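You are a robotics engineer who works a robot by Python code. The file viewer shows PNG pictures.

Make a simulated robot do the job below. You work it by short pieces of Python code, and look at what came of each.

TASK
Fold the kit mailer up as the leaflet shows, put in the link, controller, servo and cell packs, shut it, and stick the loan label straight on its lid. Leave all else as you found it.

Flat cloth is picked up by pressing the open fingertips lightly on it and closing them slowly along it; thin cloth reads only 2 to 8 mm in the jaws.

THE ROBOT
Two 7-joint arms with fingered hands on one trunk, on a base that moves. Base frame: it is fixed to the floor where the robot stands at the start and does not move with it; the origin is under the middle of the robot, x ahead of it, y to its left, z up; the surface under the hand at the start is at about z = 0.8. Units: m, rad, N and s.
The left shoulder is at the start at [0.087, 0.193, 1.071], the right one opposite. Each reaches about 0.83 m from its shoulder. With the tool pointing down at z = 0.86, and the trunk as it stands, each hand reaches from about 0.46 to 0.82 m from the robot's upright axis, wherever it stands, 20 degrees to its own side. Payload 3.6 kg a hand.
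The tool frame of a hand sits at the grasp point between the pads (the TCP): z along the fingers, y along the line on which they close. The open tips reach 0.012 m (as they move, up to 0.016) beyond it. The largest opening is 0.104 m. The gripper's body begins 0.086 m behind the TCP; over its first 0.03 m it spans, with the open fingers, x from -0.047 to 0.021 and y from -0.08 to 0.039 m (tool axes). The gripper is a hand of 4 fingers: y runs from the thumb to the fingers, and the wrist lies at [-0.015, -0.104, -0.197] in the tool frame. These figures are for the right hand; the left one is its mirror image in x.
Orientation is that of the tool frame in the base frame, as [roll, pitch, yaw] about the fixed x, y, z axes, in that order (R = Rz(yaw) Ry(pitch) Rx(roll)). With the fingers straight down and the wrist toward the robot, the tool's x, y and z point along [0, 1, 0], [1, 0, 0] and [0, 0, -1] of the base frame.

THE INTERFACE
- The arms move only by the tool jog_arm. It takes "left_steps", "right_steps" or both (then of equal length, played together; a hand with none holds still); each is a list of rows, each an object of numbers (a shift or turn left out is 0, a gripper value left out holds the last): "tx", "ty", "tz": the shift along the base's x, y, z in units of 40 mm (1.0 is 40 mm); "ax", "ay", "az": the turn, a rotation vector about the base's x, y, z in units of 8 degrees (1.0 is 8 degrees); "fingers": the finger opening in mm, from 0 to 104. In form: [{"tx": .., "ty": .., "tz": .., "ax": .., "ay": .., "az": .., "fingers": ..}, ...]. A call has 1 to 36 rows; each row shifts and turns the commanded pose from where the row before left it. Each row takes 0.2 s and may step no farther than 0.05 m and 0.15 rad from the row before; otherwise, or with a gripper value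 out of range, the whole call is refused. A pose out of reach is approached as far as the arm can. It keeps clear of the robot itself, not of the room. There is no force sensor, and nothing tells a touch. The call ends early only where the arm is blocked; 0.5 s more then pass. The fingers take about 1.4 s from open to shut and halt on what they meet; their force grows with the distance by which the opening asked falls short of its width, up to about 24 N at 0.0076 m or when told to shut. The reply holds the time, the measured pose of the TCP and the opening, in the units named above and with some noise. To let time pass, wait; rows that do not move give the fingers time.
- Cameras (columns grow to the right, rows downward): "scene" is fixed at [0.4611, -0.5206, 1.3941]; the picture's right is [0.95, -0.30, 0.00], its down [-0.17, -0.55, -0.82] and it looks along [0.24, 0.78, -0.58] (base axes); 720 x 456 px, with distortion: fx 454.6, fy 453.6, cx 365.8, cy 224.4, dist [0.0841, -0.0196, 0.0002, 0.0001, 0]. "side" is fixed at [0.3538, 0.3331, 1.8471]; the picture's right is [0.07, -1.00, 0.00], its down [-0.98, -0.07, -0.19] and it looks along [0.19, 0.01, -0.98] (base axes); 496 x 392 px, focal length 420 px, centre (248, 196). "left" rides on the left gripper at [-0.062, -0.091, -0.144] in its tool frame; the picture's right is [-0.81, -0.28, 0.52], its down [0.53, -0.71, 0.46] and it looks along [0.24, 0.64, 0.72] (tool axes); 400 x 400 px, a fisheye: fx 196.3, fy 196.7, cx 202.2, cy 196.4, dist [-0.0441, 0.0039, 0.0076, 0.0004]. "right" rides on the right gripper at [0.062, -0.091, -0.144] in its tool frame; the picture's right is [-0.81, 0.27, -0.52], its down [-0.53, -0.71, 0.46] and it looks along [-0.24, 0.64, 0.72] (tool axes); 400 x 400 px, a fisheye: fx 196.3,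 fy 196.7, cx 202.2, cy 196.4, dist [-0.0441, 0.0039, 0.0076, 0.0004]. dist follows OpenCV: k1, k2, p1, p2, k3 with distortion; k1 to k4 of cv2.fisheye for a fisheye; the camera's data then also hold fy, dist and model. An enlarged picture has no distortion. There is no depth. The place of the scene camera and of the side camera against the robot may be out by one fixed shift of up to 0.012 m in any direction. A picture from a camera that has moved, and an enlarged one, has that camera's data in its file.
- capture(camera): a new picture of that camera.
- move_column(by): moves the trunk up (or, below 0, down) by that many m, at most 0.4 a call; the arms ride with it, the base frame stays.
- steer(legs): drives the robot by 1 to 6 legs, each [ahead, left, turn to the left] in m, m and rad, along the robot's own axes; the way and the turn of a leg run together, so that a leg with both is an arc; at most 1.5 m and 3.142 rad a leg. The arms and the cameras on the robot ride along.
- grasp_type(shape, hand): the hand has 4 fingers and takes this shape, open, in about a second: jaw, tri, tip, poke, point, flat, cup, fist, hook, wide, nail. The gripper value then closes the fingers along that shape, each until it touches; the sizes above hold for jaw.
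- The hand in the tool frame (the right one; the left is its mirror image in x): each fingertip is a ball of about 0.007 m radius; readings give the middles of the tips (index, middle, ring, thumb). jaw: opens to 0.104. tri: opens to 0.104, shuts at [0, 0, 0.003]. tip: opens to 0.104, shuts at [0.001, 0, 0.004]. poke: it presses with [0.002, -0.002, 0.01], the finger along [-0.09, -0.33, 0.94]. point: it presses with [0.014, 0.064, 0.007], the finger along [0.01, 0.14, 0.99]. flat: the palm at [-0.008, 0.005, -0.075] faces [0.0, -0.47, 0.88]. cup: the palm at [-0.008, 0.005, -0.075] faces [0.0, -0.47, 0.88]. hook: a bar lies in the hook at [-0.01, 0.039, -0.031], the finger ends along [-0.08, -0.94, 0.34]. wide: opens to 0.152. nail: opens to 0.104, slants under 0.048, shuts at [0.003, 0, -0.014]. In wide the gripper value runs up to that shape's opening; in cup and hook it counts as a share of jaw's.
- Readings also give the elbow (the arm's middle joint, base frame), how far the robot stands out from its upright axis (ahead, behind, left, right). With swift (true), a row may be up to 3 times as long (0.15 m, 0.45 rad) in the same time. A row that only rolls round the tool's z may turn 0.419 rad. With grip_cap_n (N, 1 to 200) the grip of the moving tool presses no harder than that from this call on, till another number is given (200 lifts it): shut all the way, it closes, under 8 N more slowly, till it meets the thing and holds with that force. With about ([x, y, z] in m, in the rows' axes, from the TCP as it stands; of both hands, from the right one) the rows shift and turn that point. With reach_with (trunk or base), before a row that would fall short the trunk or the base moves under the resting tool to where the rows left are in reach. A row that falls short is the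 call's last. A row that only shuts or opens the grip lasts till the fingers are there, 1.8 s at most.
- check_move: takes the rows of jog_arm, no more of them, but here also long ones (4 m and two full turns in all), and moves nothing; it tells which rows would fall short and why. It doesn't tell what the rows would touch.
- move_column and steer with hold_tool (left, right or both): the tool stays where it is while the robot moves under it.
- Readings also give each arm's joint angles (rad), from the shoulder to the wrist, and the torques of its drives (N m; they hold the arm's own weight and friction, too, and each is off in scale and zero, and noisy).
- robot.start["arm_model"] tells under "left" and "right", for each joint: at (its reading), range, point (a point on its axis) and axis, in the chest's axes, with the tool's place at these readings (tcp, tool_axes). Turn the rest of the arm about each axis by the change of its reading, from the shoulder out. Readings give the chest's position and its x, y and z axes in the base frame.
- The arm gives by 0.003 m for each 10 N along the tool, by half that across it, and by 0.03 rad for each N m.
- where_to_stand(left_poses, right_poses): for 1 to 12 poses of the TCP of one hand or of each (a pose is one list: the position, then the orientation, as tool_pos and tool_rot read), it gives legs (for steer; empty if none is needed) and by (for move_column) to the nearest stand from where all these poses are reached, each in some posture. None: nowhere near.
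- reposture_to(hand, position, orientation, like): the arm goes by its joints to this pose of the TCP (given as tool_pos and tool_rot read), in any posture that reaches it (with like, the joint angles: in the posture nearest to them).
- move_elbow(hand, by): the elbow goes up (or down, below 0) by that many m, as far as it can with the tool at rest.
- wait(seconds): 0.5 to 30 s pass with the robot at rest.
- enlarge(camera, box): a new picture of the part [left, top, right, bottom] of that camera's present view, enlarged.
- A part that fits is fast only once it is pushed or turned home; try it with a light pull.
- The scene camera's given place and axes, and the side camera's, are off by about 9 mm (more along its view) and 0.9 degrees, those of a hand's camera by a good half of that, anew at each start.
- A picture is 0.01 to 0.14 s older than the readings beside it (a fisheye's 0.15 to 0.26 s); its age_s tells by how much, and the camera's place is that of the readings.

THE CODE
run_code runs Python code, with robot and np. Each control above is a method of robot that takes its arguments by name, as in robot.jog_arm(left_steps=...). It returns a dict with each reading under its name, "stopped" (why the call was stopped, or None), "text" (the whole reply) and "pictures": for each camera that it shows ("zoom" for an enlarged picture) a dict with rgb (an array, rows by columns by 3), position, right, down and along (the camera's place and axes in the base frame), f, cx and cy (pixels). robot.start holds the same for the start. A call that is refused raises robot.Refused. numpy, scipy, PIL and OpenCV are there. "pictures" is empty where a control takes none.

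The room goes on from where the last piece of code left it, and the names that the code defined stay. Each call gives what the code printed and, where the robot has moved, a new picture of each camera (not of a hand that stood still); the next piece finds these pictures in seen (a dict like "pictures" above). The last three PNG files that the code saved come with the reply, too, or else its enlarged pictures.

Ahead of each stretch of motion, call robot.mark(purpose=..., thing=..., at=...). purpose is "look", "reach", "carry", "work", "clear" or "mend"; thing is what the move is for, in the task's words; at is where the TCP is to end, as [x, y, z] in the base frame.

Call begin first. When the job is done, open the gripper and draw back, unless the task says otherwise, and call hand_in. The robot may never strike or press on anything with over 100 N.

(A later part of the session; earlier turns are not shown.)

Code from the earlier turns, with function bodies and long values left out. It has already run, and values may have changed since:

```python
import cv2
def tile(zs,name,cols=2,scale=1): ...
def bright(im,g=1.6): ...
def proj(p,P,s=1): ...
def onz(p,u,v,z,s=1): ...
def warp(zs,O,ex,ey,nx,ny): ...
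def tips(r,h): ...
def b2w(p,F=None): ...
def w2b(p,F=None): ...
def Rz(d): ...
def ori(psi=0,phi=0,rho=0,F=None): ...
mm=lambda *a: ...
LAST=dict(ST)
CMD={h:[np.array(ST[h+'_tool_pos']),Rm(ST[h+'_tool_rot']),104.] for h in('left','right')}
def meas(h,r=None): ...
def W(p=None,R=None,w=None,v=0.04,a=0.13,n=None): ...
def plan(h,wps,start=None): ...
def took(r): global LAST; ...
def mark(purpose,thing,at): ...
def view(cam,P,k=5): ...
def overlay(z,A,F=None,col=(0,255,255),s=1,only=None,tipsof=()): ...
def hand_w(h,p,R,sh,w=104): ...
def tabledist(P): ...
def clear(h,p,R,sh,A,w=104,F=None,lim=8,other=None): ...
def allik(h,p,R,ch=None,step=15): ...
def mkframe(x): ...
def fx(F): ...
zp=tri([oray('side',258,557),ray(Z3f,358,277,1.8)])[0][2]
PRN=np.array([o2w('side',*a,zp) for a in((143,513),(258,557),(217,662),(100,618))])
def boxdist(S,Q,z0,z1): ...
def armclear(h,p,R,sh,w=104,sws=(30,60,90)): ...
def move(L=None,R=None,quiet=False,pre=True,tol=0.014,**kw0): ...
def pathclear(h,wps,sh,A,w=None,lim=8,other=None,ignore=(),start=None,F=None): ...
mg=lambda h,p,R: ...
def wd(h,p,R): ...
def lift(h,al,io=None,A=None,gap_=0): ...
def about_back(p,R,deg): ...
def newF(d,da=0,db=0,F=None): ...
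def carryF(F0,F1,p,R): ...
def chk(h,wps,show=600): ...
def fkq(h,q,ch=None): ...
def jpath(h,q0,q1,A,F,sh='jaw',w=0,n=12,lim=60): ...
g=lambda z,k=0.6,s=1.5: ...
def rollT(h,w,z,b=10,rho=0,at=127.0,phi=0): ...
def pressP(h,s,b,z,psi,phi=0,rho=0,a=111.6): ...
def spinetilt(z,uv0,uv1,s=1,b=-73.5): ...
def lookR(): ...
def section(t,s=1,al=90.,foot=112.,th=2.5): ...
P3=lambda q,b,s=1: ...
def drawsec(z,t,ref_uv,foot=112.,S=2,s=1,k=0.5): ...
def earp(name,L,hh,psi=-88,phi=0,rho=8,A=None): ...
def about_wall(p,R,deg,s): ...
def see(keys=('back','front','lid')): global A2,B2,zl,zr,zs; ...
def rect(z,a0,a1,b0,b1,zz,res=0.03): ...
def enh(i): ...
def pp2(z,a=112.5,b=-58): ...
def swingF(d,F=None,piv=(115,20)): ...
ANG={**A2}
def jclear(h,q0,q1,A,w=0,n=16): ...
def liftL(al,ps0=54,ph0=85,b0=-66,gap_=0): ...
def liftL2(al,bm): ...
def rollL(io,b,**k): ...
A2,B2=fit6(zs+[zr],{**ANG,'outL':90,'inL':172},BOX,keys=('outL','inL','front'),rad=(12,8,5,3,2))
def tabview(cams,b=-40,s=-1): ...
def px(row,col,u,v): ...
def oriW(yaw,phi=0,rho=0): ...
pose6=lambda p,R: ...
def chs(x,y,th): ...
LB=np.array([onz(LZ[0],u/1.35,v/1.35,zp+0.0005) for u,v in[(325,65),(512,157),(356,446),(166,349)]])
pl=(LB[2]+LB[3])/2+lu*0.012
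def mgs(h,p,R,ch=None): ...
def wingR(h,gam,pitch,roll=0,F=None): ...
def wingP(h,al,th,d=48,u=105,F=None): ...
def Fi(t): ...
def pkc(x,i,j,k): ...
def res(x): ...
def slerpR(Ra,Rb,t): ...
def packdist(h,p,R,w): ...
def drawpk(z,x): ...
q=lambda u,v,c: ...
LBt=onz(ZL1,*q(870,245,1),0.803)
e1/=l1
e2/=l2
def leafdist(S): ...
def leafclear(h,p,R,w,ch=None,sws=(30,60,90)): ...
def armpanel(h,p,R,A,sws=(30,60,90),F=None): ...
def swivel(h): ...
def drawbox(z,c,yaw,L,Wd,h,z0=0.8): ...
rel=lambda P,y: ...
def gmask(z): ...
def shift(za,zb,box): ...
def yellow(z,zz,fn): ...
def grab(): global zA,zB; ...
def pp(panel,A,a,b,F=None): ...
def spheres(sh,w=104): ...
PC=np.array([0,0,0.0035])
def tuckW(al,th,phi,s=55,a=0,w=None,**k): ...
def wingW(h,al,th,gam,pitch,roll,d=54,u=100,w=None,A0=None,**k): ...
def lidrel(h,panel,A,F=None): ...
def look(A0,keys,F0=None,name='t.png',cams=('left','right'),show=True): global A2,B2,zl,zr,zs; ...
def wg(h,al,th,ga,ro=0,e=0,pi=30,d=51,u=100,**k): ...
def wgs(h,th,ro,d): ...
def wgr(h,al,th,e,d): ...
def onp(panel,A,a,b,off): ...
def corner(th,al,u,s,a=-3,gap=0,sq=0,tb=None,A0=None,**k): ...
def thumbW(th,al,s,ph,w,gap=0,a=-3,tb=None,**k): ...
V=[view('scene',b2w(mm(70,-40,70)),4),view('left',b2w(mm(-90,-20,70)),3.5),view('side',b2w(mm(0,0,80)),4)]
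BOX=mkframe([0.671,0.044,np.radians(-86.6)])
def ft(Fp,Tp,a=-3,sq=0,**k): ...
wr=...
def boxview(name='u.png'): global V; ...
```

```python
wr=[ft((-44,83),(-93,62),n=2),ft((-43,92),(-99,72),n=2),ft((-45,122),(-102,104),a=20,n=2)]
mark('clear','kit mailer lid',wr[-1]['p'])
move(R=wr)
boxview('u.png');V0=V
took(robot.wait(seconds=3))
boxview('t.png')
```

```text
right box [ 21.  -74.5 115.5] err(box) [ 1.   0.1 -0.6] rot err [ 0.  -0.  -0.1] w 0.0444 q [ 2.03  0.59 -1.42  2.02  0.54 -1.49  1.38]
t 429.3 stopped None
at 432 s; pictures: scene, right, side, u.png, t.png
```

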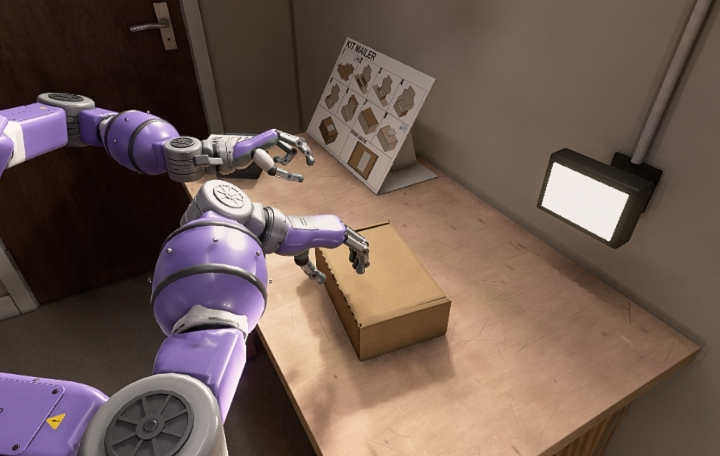

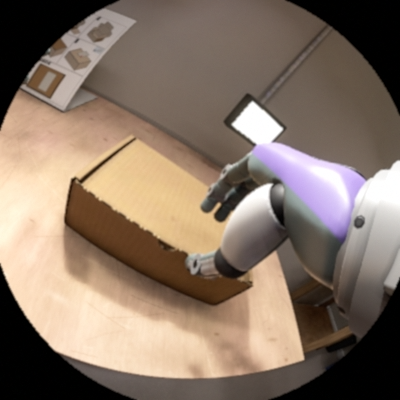

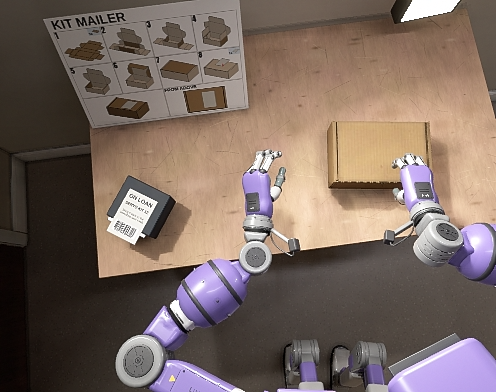

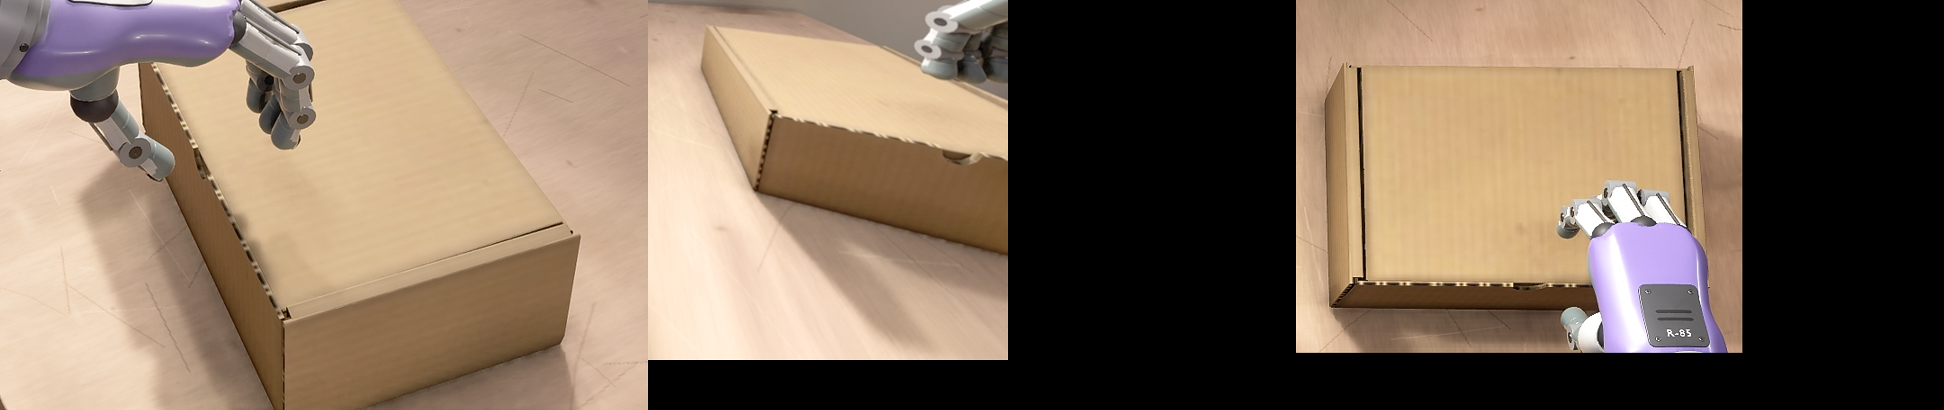

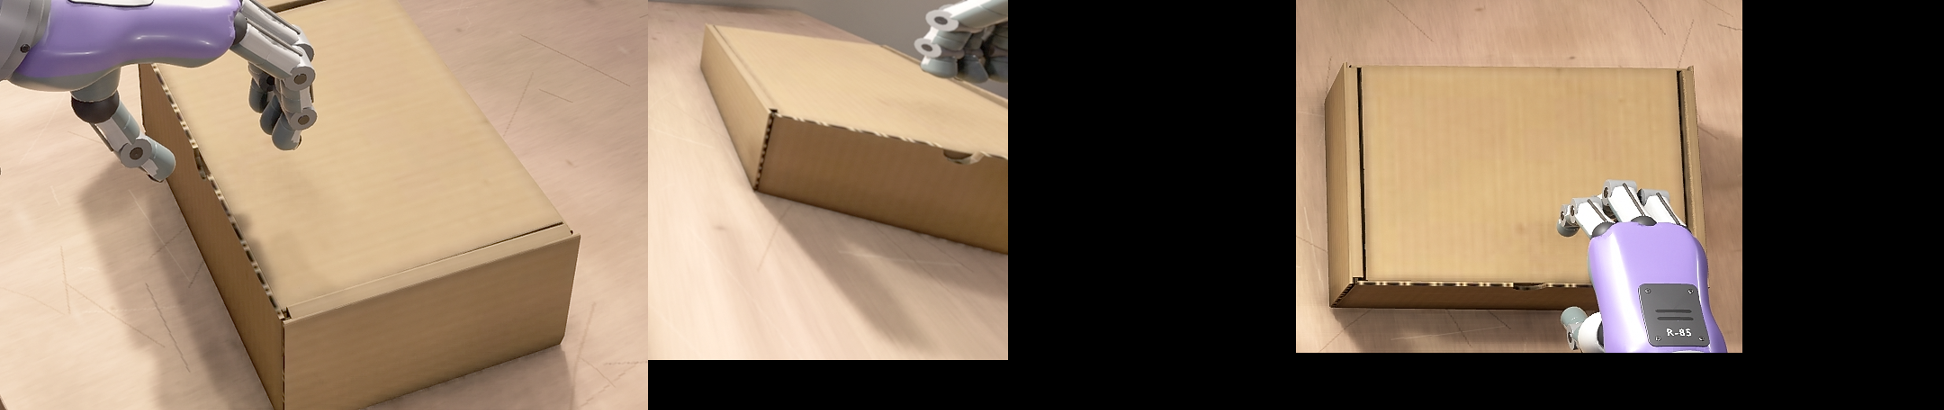

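```python
cF=LBt+e1*0.095+e2*0.05
zf=view('side',cF,6);im1=warp([zf],LBt+e1*0.19+e2*0.11,-e1*0.0002,-e2*0.0002,900,520)
zs6=[view('side',b2w(mm(a,0,80)),6) for a in(-60,60)]
im2=warp(zs6,b2w(mm(-135,100,79)),BOX[1][:,0]*0.0003,-BOX[1][:,1]*0.0003,900,650)
tile([bright(im1,1.5),im2],'t.png')
```

```text
at 432 s; pictures: t.png
```

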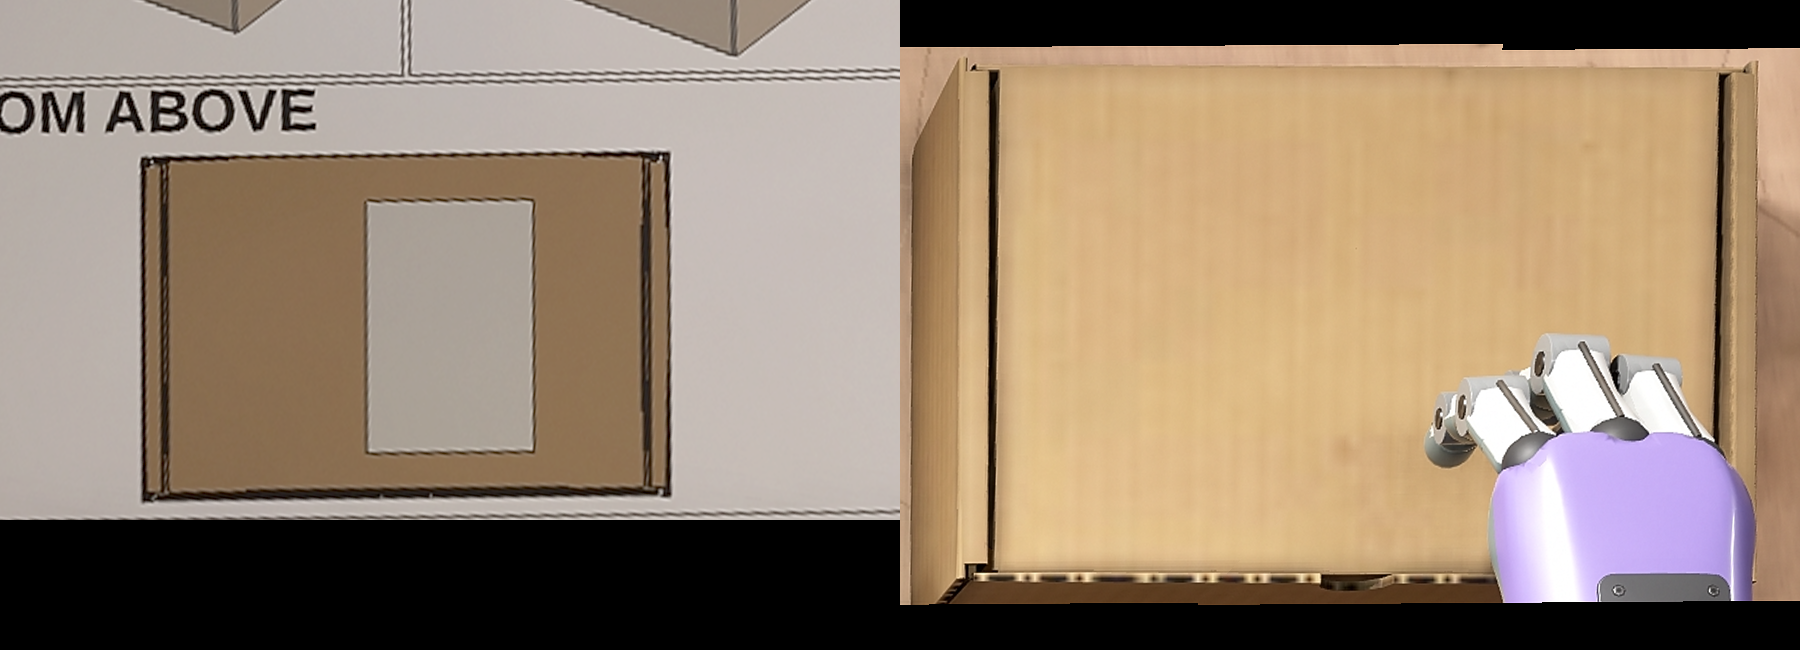

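```python
c_=b2w(mm(2.0,2.7,0));BOX=mkframe([c_[0],c_[1],np.radians(-86.8)]);ANG.update(front=90,lid=90,back=90,tuck=90,wingL=90,wingR=90);print(fx(BOX))
c=np.array([0.465,0.638,0.875]);LZ=[view('side',c,6),view('scene',c,6)]
tile([LZ[0],bright(LZ[1]['rgb'],1.3)],'t.png',cols=2,scale=1.35)
LB[:,2]=0.8755
def quad(z,zz,thr):
    i=z['rgb'].astype(int);m=((i.min(2)>thr)&(i.max(2)-i.min(2)<34)).astype(np.uint8);m=cv2.morphologyEx(m,cv2.MORPH_OPEN,np.ones((3,3),np.uint8));cs,_=cv2.findContours(m,cv2.RETR_EXTERNAL,cv2.CHAIN_APPROX_NONE);return max(cs,key=cv2.contourArea)[:,0]
for hd_ in(-22.4,-12):
    for ph in(55,62,70):
        R=oriW(hd_,ph);p=pl+[0,0,0.0015]-R@PC;print(hd_,ph,mgs('left',p,R),round(wd('left',p,R),3),clear('left',p,R,'tri',{},w=24,lim=40),armclear('left',p,R,'tri',24,sws=(30,60,90)))
for ph in(50,62,70):
    for hd_ in(0,10):
        R=ori(hd_,ph);p=b2w(mm(20,-45,99));print('box',hd_,ph,mgs('left',p,R),round(wd('left',p,R),3),clear('left',p,R,'tri',ANG,w=0,lim=25))
```

```text
[ 0.6738  0.0422 -1.5149]
-22.4 55 (0.57, 0.82) 0.558 {} [('hand-printer', 13), ('servo', 298), (30, 182, 70), (60, 182, 70)]
-22.4 62 (0.57, 0.73) 0.567 {} [('hand-printer', 15), ('servo', 299), (30, 182, 51), (60, 182, 51)]
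-22.4 70 (0.5, 0.62) 0.579 {('table', 21): 32.6} [('hand-printer', 17), ('servo', 301), (30, 180, 31), (60, 180, 31)]
-12 55 (0.82, 1.11) 0.52 {} [('hand-printer', 13), ('servo', 298), (30, 181, 85), (60, 181, 85)]
-12 62 (0.7, 1.05) 0.529 {} [('hand-printer', 15), ('servo', 300), (30, 181, 68), (60, 181, 68)]
-12 70 (0.67, 0.94) 0.542 {} [('hand-printer', 17), ('servo', 301), (30, 179, 51), (90, 179, 51)]
box 0 50 (0.59, 0.44) 0.412 {('front', 3): 23.4, ('front', 13): 2.4, ('lid', 0): 15.5, ('lid', 1): 14.9, ('lid', 3): 4.6, ('lid', 13): 1.9, ('tuck', 3): 20.0, ('tuck', 13): 1.9}
box 10 50 (0.46, 0.42) 0.435 {('front', 3): 23.5, ('front', 13): 2.7, ('lid', 0): 15.5, ('lid', 1): 14.9, ('lid', 3): 4.6, ('lid', 13): 1.9, ('tuck', 3): 20.0, ('tuck', 13): 2.0}
box 0 62 (0.6, 0.6) 0.425 {('front', 3): 24.7, ('front', 13): -3.4, ('lid', 0): 16.9, ('lid', 1): 16.5, ('lid', 3): 4.2, ('lid', 13): -3.5, ('tuck', 3): 21.2, ('tuck', 13): -2.7}
box 10 62 (0.5, 0.5) 0.448 {('front', 3): 24.8, ('front', 13): -3.5, ('lid', 0): 16.9, ('lid', 1): 16.5, ('lid', 3): 4.2, ('lid', 13): -3.5, ('tuck', 3): 21.3, ('tuck', 13): -2.4}
box 0 70 (0.63, 0.63) 0.44 {('front', 12): 24.1, ('front', 13): -8.0, ('lid', 0): 17.8, ('lid', 1): 17.4, ('lid', 3): 4.2, ('lid', 13): -6.7, ('tuck', 3): 22.2, ('tuck', 13): -6.2}
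box 10 70 (0.5, 0.5) 0.462 {('front', 13): -7.9, ('lid', 0): 17.8, ('lid', 1): 17.4, ('lid', 3): 4.2, ('lid', 13): -6.7, ('tuck', 3): 22.2, ('tuck', 13): -6.7}
at 432 s; pictures: t.png
```

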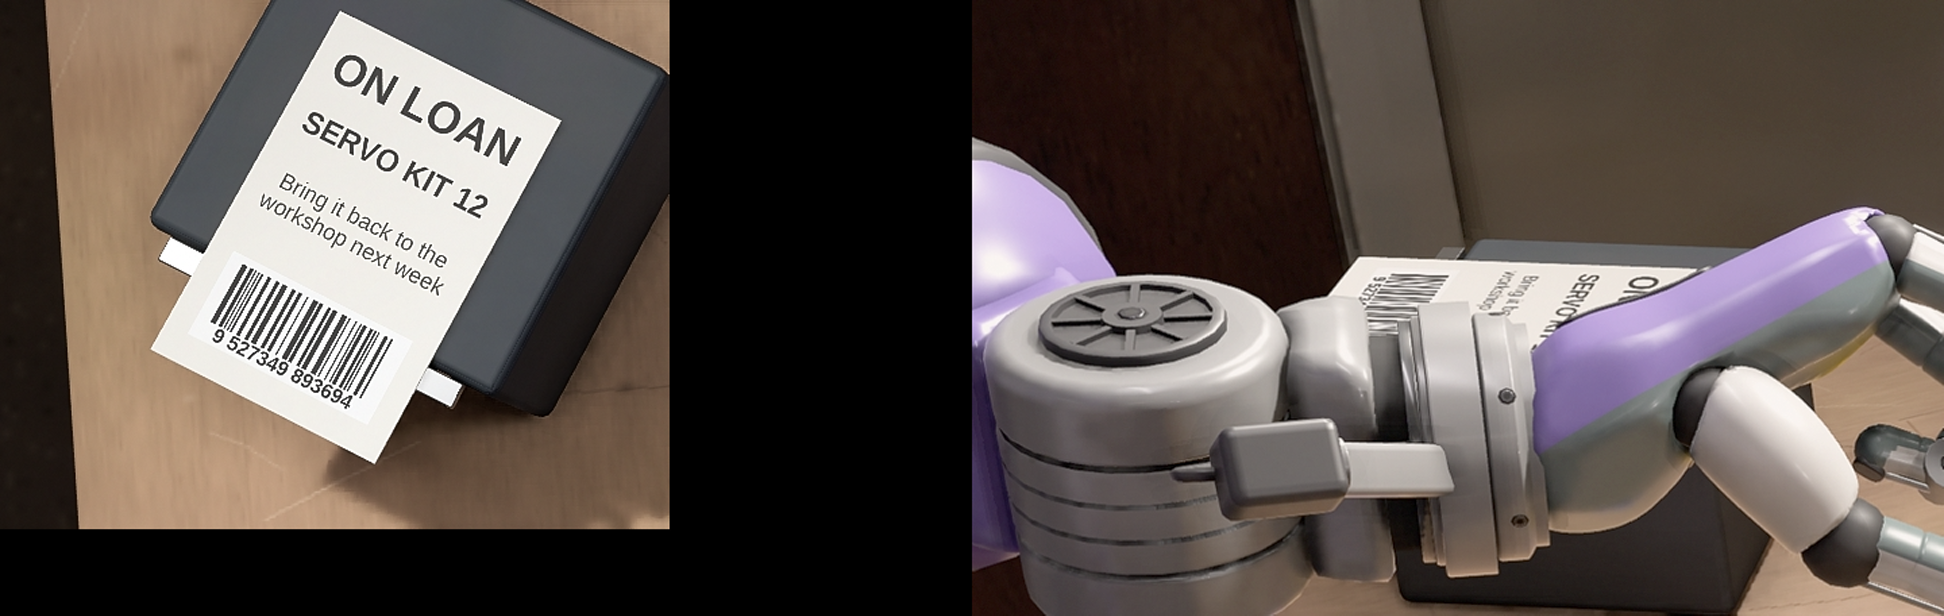

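```python
LB=np.array([onz(LZ[0],u/1.35,v/1.35,0.8755) for u,v in[(340,11),(561,120),(375,463),(151,348)]])
ld=(LB[0]+LB[1]-LB[2]-LB[3])/2;LYAW=np.degrees(np.arctan2(ld[1],ld[0]));lu=ld/np.linalg.norm(ld);LE=(LB[2]+LB[3])/2;print(LB.round(4),LYAW,np.linalg.norm(ld),np.linalg.norm(LB[1]-LB[0]))
PHL=62;Rl=oriW(LYAW,PHL);pg=LE+lu*0.014-Rl@PC
R0=CMD['left'][1]
wl=[W([0.54,0.44,0.975],slerpR(R0,oriW(-5,52),0.7),v=0.048),W([0.45,0.59,0.965],oriW(-14,58),v=0.048),W([0.392,0.66,0.925],Rl,w=28,v=0.04),W(pg-lu*0.045+[0,0,0.008],v=0.03),W(pg-lu*0.028,v=0.02)]
Rr=ori(75,20);wr=[W(b2w(mm(70,-45,135)),ori(35,20),v=0.025),W(b2w(mm(135,5,135)),Rr,w=22,v=0.025)]
seq=plan('left',wl)
def labdist(p,R,w):
    S,r_,g_=hand_w('left',p,R,'tri',w);return round(float(min((boxdist(S,LB,0.875,0.876)-r_).min(),(boxdist(S,PRN,0.8,zp)-r_).min(),(tabledist(S)-r_).min())))
print([labdist(*s) for s in seq],[mg('left',p,R) for p,R,w in seq],[mg('right',p,R) for p,R,w in plan('right',wr)]);pathclear('right',wr,'jaw',ANG,lim=20)
assert min(labdist(*s) for s in seq)>7
mark('reach','loan label',pg)
move(L=wl,R=wr)
lrel=lambda:((tips(LAST,'left')-LE)@Rz(LYAW)*1000).round(1)[[0,1,3]].tolist()
print(lrel())
def drawlab(z,Q):
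    im=overlay(z,{},only=['x'],tipsof=['left']);cv2.polylines(im,[(proj(z,Q)*16).astype(np.int32)],True,(0,255,255),1,cv2.LINE_AA,4);return im
tile([drawlab(view(c_,LE+lu*0.01,k_),LB) for c_,k_ in(('scene',6),('side',6),('left',2.5))],'t.png',cols=3,scale=0.9)
```

```text
[[0.5424 0.6468 0.8755]
 [0.5137 0.5766 0.8755]
 [0.4082 0.62   0.8755]
 [0.4374 0.6903 0.8755]] -22.436399589045756 0.11390137251780957 0.07590756072360784
[134, 139, 144, 131, 103, 83, 69, 61, 45, 37, 41, 34, 26, 11] [0.32, 0.32, 0.34, 0.38, 0.46, 0.58, 0.72, 0.89, 0.79, 0.7, 0.56, 0.5, 0.49, 0.52] [0.49, 0.51, 0.55, 0.61, 0.69, 0.8, 0.93, 1.01, 0.88, 0.77, 0.61]
right worst {}
left box [-634.3 -230.4   75.8] err(box) [-0.8  1.5 -1.3] rot err [ 0.1 -0.1  0.1] w 0.0272 q [ 2.09  1.5  -2.58  0.83  1.1   1.58  0.85]
right box [134.6   6.5 136.3] err(box) [-0.4  1.5  1.3] rot err [-0.1  0.2  0.1] w 0.0237 q [ 2.05  0.54 -1.18  0.7   2.19 -1.35 -1.25]
t 438.7 stopped None
[[-2.4, -7.8, 17.3], [-2.9, 11.4, 16.5], [-23.9, 0.8, -20.0]]
at 439 s; pictures: scene, right, left, side, t.png
```

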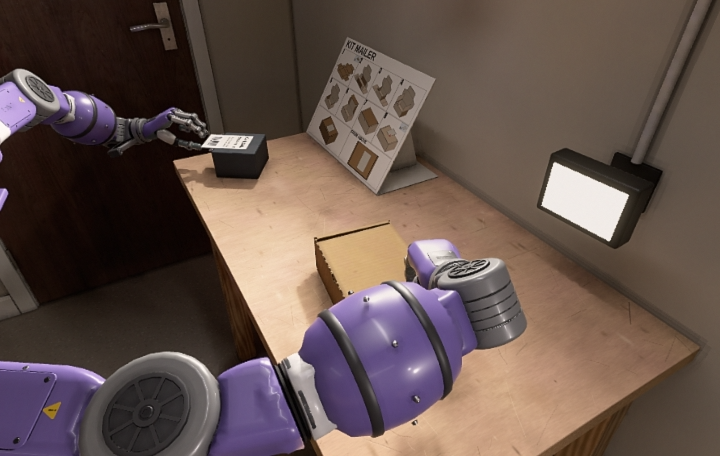

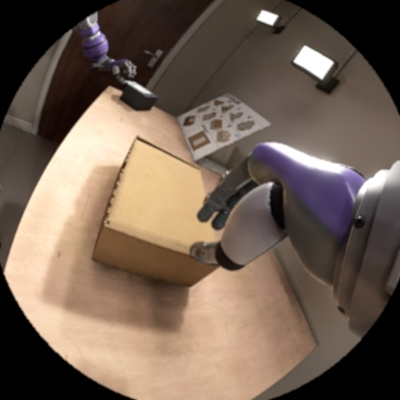

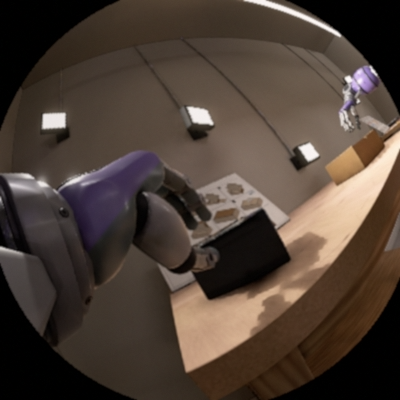

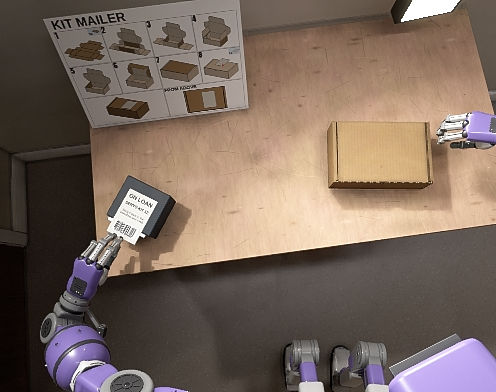

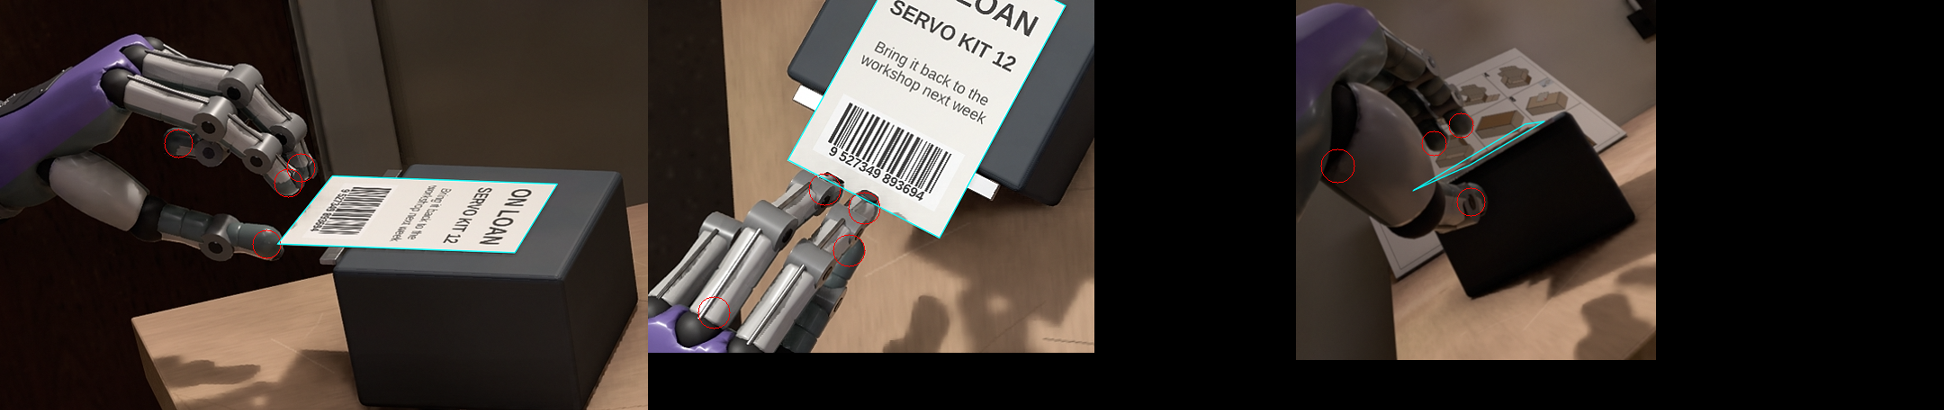

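```python
print(LAST['left_elbow'],swivel('left'))
for s in allik('left',*meas('left')): print(s[0],round(s[1],2),s[2].round(2),s[3].round(2))
pb=b2w(mm(20,-45,135))
cw=[W(pg),W(pg-lu*0.03+[0,0,0.05]),W([0.45,0.56,0.975],oriW(-12,60)),W([0.55,0.36,0.97],oriW(-2,58)),W([0.60,0.18,0.96],oriW(3,56)),W(pb,ori(0,54)),W(pb-[0,0,0.035],ori(0,52))]
t=chk('left',cw,show=900)
```

```text
[0.1095, 0.5497, 1.0515] 150
-30 0.08 [ 1.13  0.75  1.49  0.81  1.26 -1.93 -1.5 ] [0.19 0.47 0.9 ]
-30 0.08 [ 1.13  0.75  1.49  0.81 -1.88  1.93  1.65] [0.19 0.47 0.9 ]
-15 0.19 [ 1.    0.76  1.34  0.81  1.5  -1.82 -1.47] [0.16 0.48 0.89]
-15 0.19 [ 1.    0.76  1.34  0.81 -1.64  1.82  1.67] [0.16 0.48 0.89]
0 0.29 [ 0.87  0.79  1.19  0.81  1.74 -1.72 -1.48] [0.14 0.48 0.89]
0 0.29 [ 0.87  0.79  1.19  0.81 -1.4   1.72  1.66] [0.14 0.48 0.89]
15 0.39 [ 0.74  0.83  1.04  0.81  1.98 -1.61 -1.51] [0.12 0.49 0.89]
15 0.39 [ 0.74  0.83  1.04  0.81 -1.16  1.61  1.63] [0.12 0.49 0.89]
30 0.49 [ 0.61  0.89  0.9   0.81  2.22 -1.52 -1.56] [0.1  0.49 0.9 ]
30 0.49 [ 0.61  0.89  0.9   0.81 -0.92  1.52  1.58] [0.1  0.49 0.9 ]
45 0.4 [ 0.49  0.96  0.75  0.81  2.46 -1.44 -1.64] [0.08 0.5  0.91]
45 0.56 [ 0.49  0.96  0.75  0.81 -0.68  1.44  1.5 ] [0.08 0.5  0.91]
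60 0.15 [ 0.38  1.03  0.6   0.81  2.72 -1.39 -1.73] [0.07 0.51 0.93]
60 0.62 [ 0.38  1.03  0.6   0.81 -0.43  1.39  1.41] [0.07 0.51 0.93]
75 0.65 [ 0.28  1.12  0.45  0.81 -0.17  1.36  1.31] [0.06 0.52 0.95]
90 0.65 [0.18 1.21 0.29 0.81 0.1  1.35 1.2 ] [0.06 0.53 0.97]
105 0.08 [ 0.12  1.31  0.11  0.81 -2.78 -1.38 -2.05] [0.06 0.54 0.99]
105 0.63 [0.12 1.31 0.11 0.81 0.36 1.38 1.09] [0.06 0.54 0.99]
120 0.33 [ 0.12  1.41 -0.13  0.81 -2.53 -1.43 -2.15] [0.08 0.54 1.01]
120 0.58 [ 0.12  1.41 -0.13  0.81  0.61  1.43  1.  ] [0.08 0.54 1.01]
135 0.51 [ 0.48  1.5  -0.73  0.81 -2.28 -1.5  -2.22] [0.09 0.55 1.03]
135 0.51 [ 0.48  1.5  -0.73  0.81  0.86  1.5   0.92] [0.09 0.55 1.03]
150 0.11 [ 1.96  1.5  -2.45  0.81 -2.04 -1.59 -2.28] [0.11 0.55 1.05]
150 0.11 [ 1.96  1.5  -2.45  0.81  1.1   1.59  0.86] [0.11 0.55 1.05]
every row is in reach
left
at 439 s; pictures: scene, side
```

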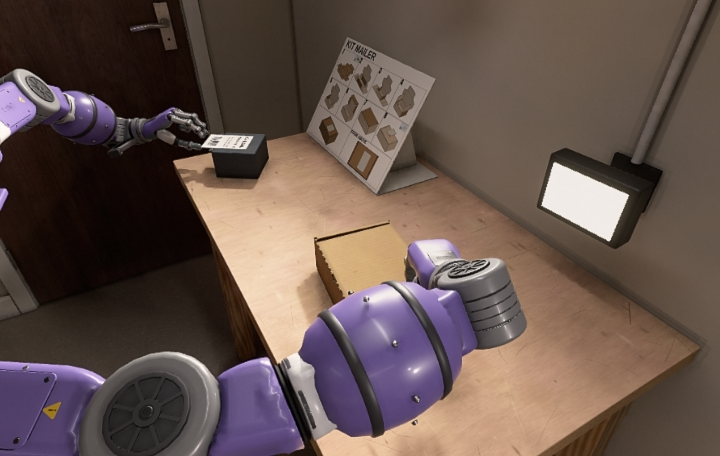

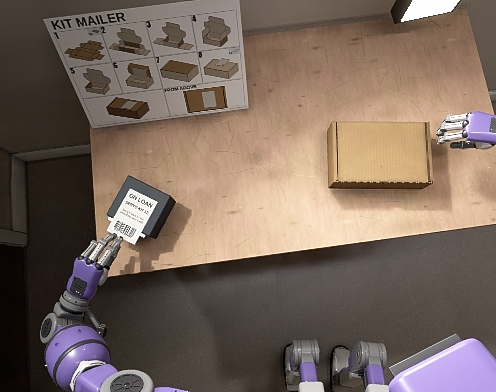

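```python
pg2=pg+Rz(LYAW)@[-0.001,-0.0012,0.0012]
move(L=[W(pg2-lu*0.012,w=24,n=1),W(pg2,w=16,n=2)]);print(lrel())
a0=view('scene',LE+lu*0.01,6)
move(L=[W(w=0,n=1)]);print(lrel())
tile([drawlab(a0,LB)]+[drawlab(view(c_,LE+lu*0.02,k_),LB) for c_,k_ in(('scene',6),('side',6),('left',3))],'t.png',cols=2,scale=1.3)
```

```text
left box [-621.8 -206.2   77.8] err(box) [-1.1  1.8 -0.5] rot err [-0.1 -0.1  0.1] w 0.0174 q [ 2.1   1.51 -2.48  0.89  1.02  1.48  0.84]
t 439.8 stopped None
[[19.6, -7.1, 14.3], [20.2, 9.2, 13.2], [6.7, -0.7, -9.3]]
left box [-621.4 -206.5   79.2] err(box) [-0.8  1.5  0.9] rot err [ 0.  -0.2  0. ] w 0.005 q [ 2.1   1.51 -2.48  0.89  1.02  1.48  0.84]
t 441.3 stopped None
[[15.6, -7.7, 5.6], [16.8, 9.4, 5.3], [7.5, 0.1, -7.0]]
at 441 s; pictures: scene, left, side, t.png
```

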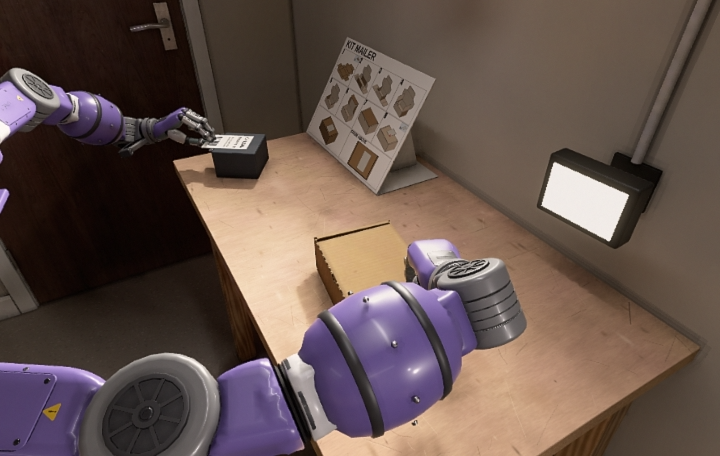

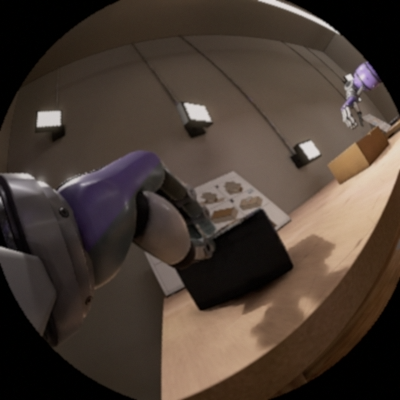

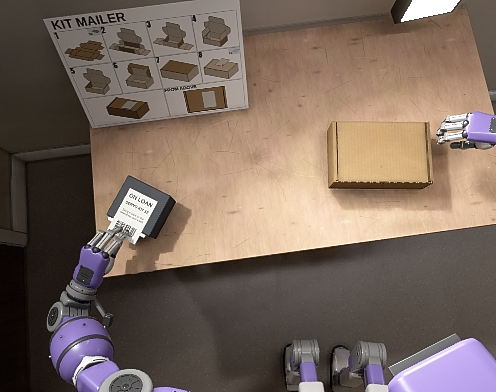

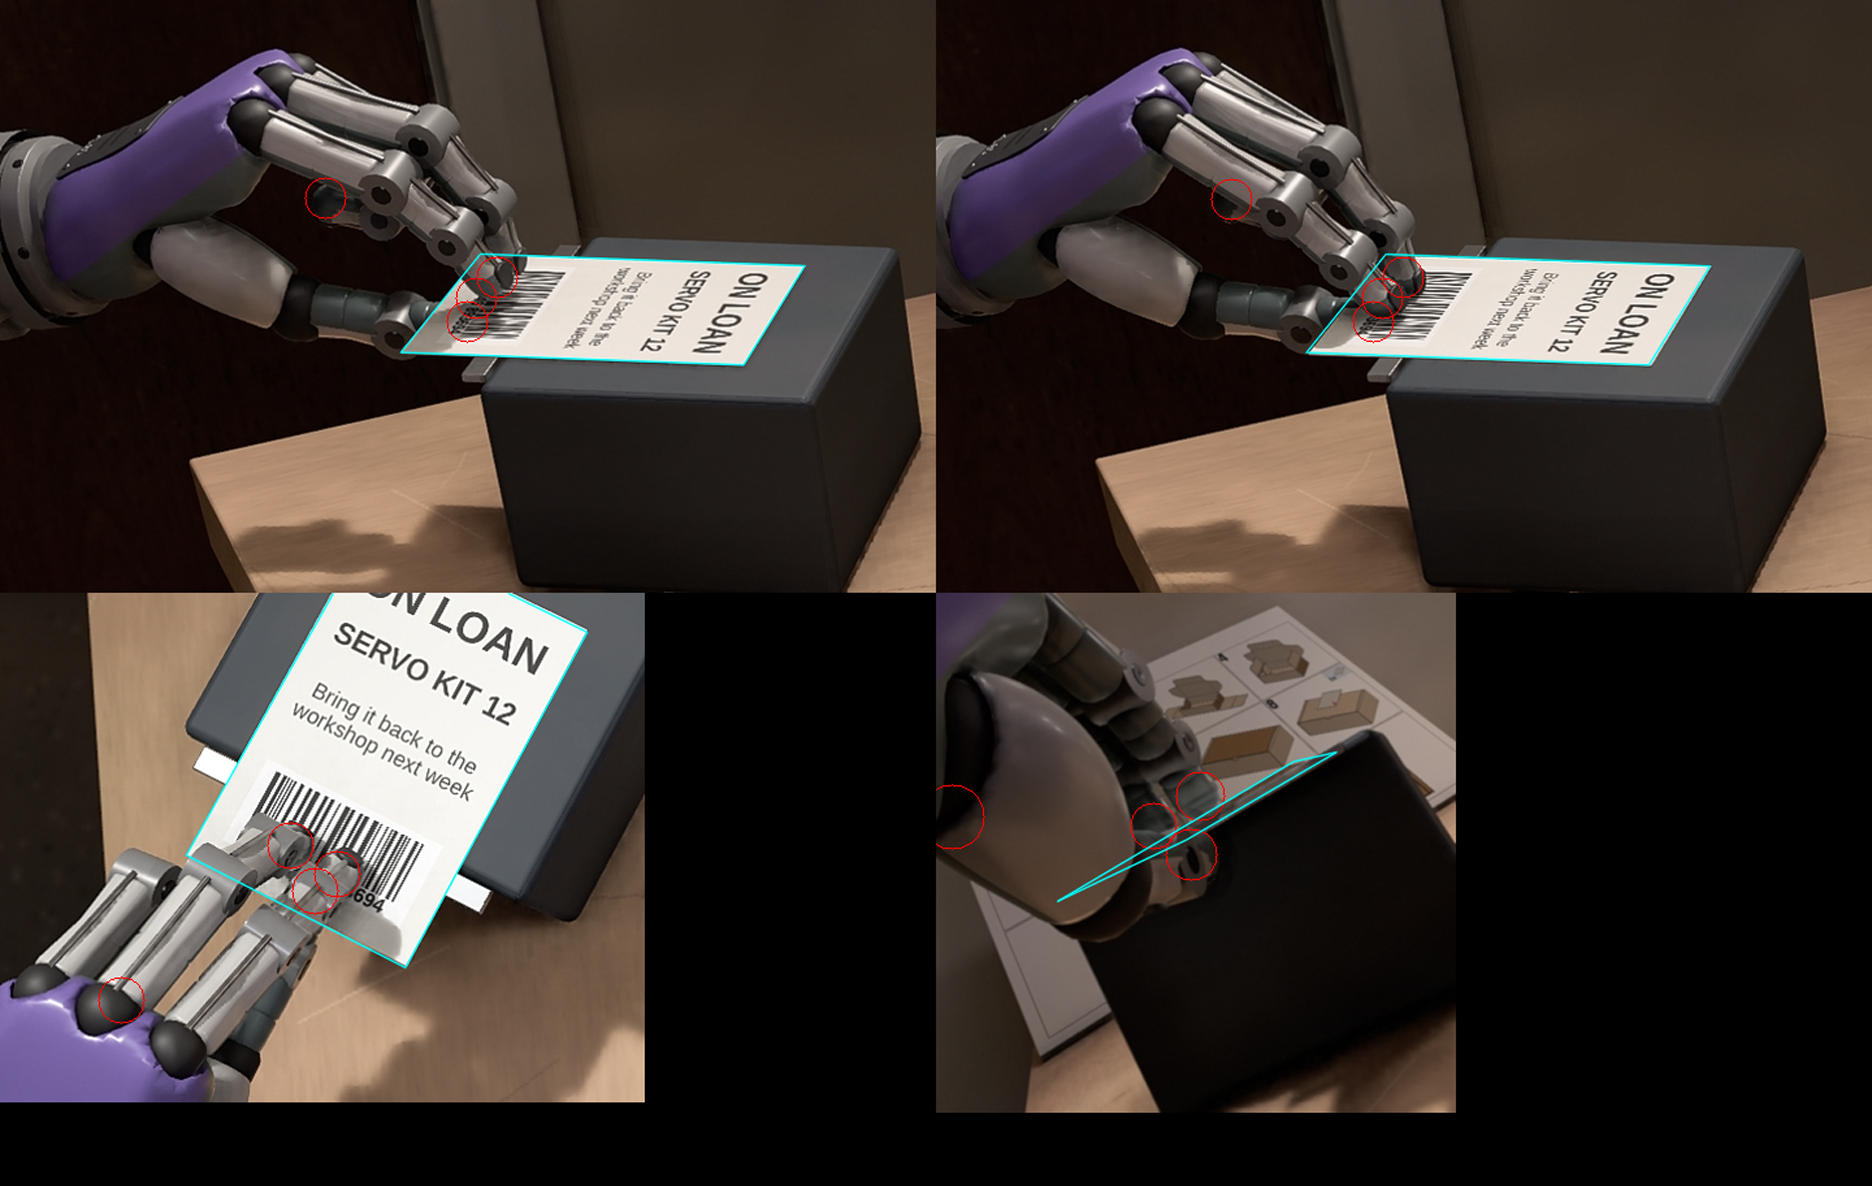

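```python
mark('carry','loan label',b2w(mm(20,-45,100)))
p0=CMD['left'][0]
move(L=[W(p0-lu*0.003+[0,0,0.002],n=1),W(p0-lu*0.008+[0,0,0.005],n=1),W(p0-lu*0.015+[0,0,0.009],n=1)]);print(lrel())
def drawprn(z):
    im=drawlab(z,LB);cv2.polylines(im,[(proj(z,PRN)*16).astype(np.int32)],True,(255,0,255),1,cv2.LINE_AA,4);return im
tile([drawprn(view(c_,LE+lu*0.035,k_)) for c_,k_ in(('scene',6),('side',5))],'t.png',cols=2,scale=1.3)
```

```text
left box [-628.6 -218.7   87.5] err(box) [-1.4  2.9  0.2] rot err [ 0.2 -0.3  0.2] w 0.0 q [ 2.13  1.56 -2.45  0.9   0.96  1.48  0.87]
t 442.4 stopped None
[[0.7, -6.1, 11.9], [1.3, 6.8, 13.1], [-6.3, 0.1, 1.9]]
at 442 s; pictures: scene, left, side, t.png
```

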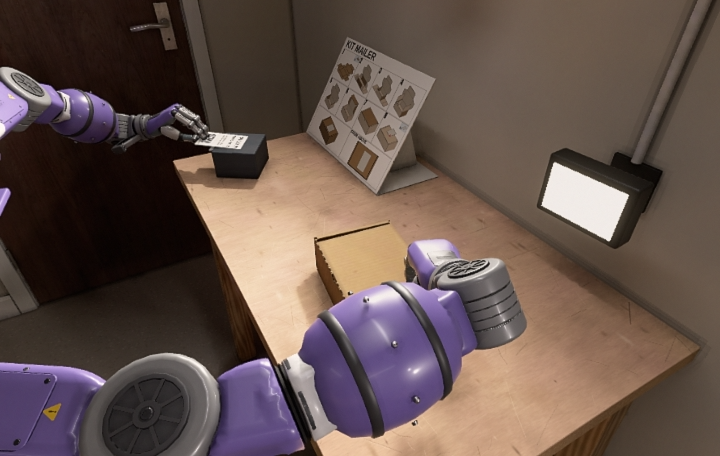

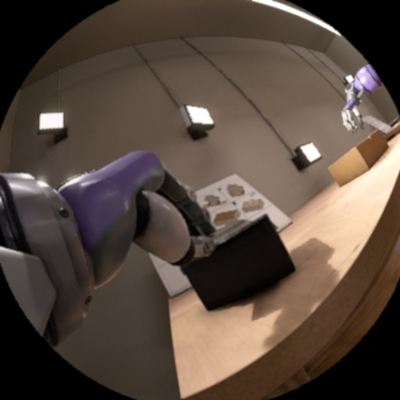

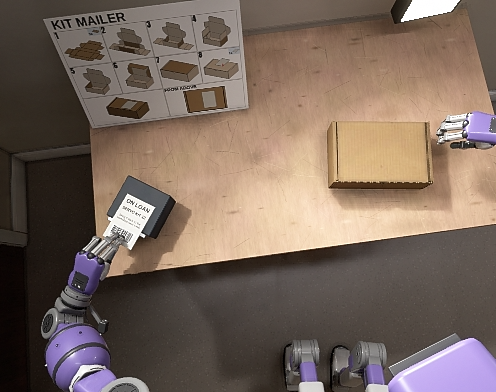

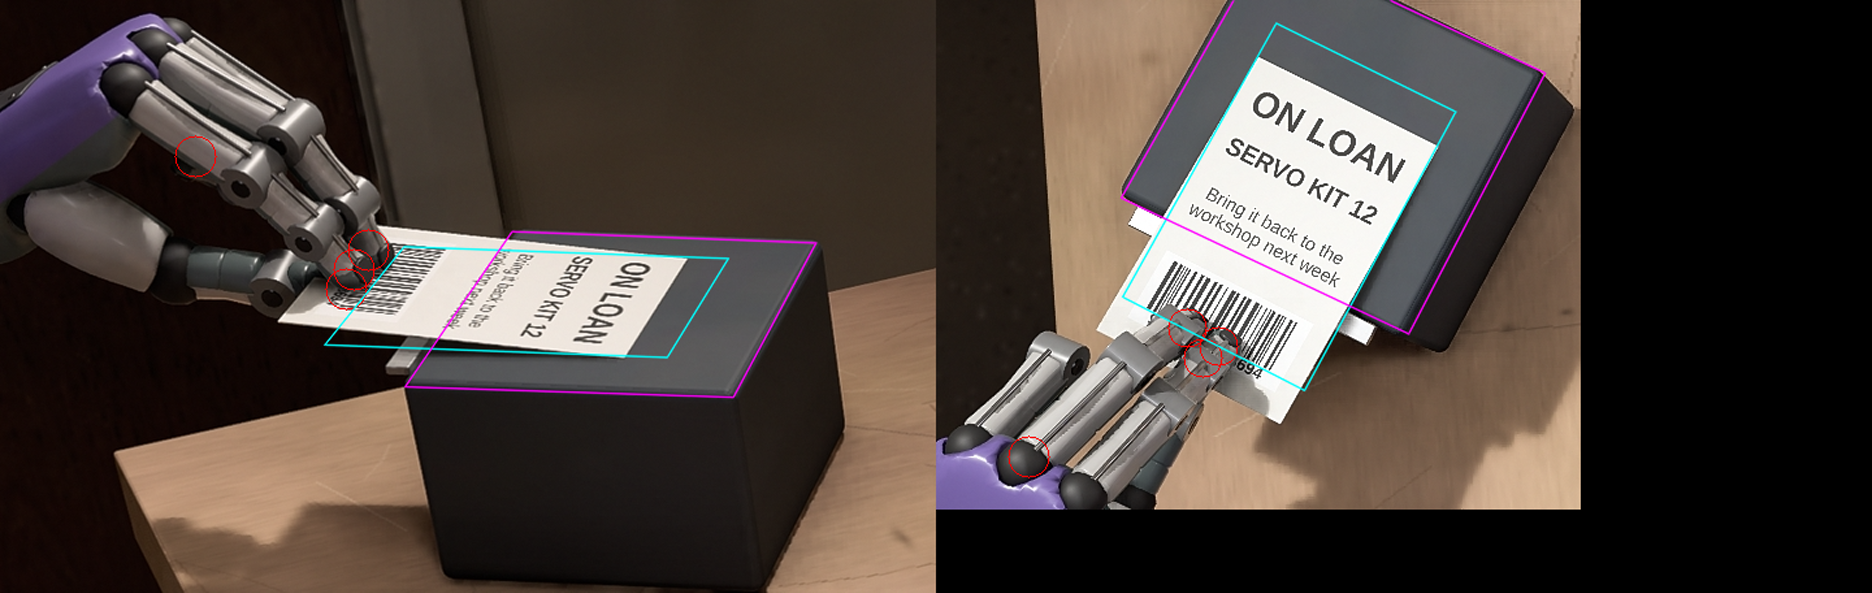

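```python
p0=CMD['left'][0]
move(L=[W(p0+[0,-0.001,0.012],n=1),W(p0+[0.003,-0.004,0.035],oriW(LYAW+1,64),v=0.015),W(p0+[0.012,-0.015,0.075],oriW(-19,66),v=0.02)]);print(lrel())
pt=meas('left')[0]+lu*0.04
VL=[view('scene',pt-[0,0,0.02],5),view('side',pt,5)]
tile(VL,'t.png',cols=2,scale=1.35)
```

```text
left box [-613.1 -207.2  162.1] err(box) [-1.5  3.2 -0.2] rot err [ 0.1  0.1 -0.1] w 0.0 q [ 2.23  1.79 -2.09  1.2   0.65  1.16  0.97]
t 444.1 stopped None
[[16.9, -14.6, 86.4], [15.0, 1.5, 86.1], [11.8, -7.6, 77.9]]
at 444 s; pictures: scene, left, side, t.png
```

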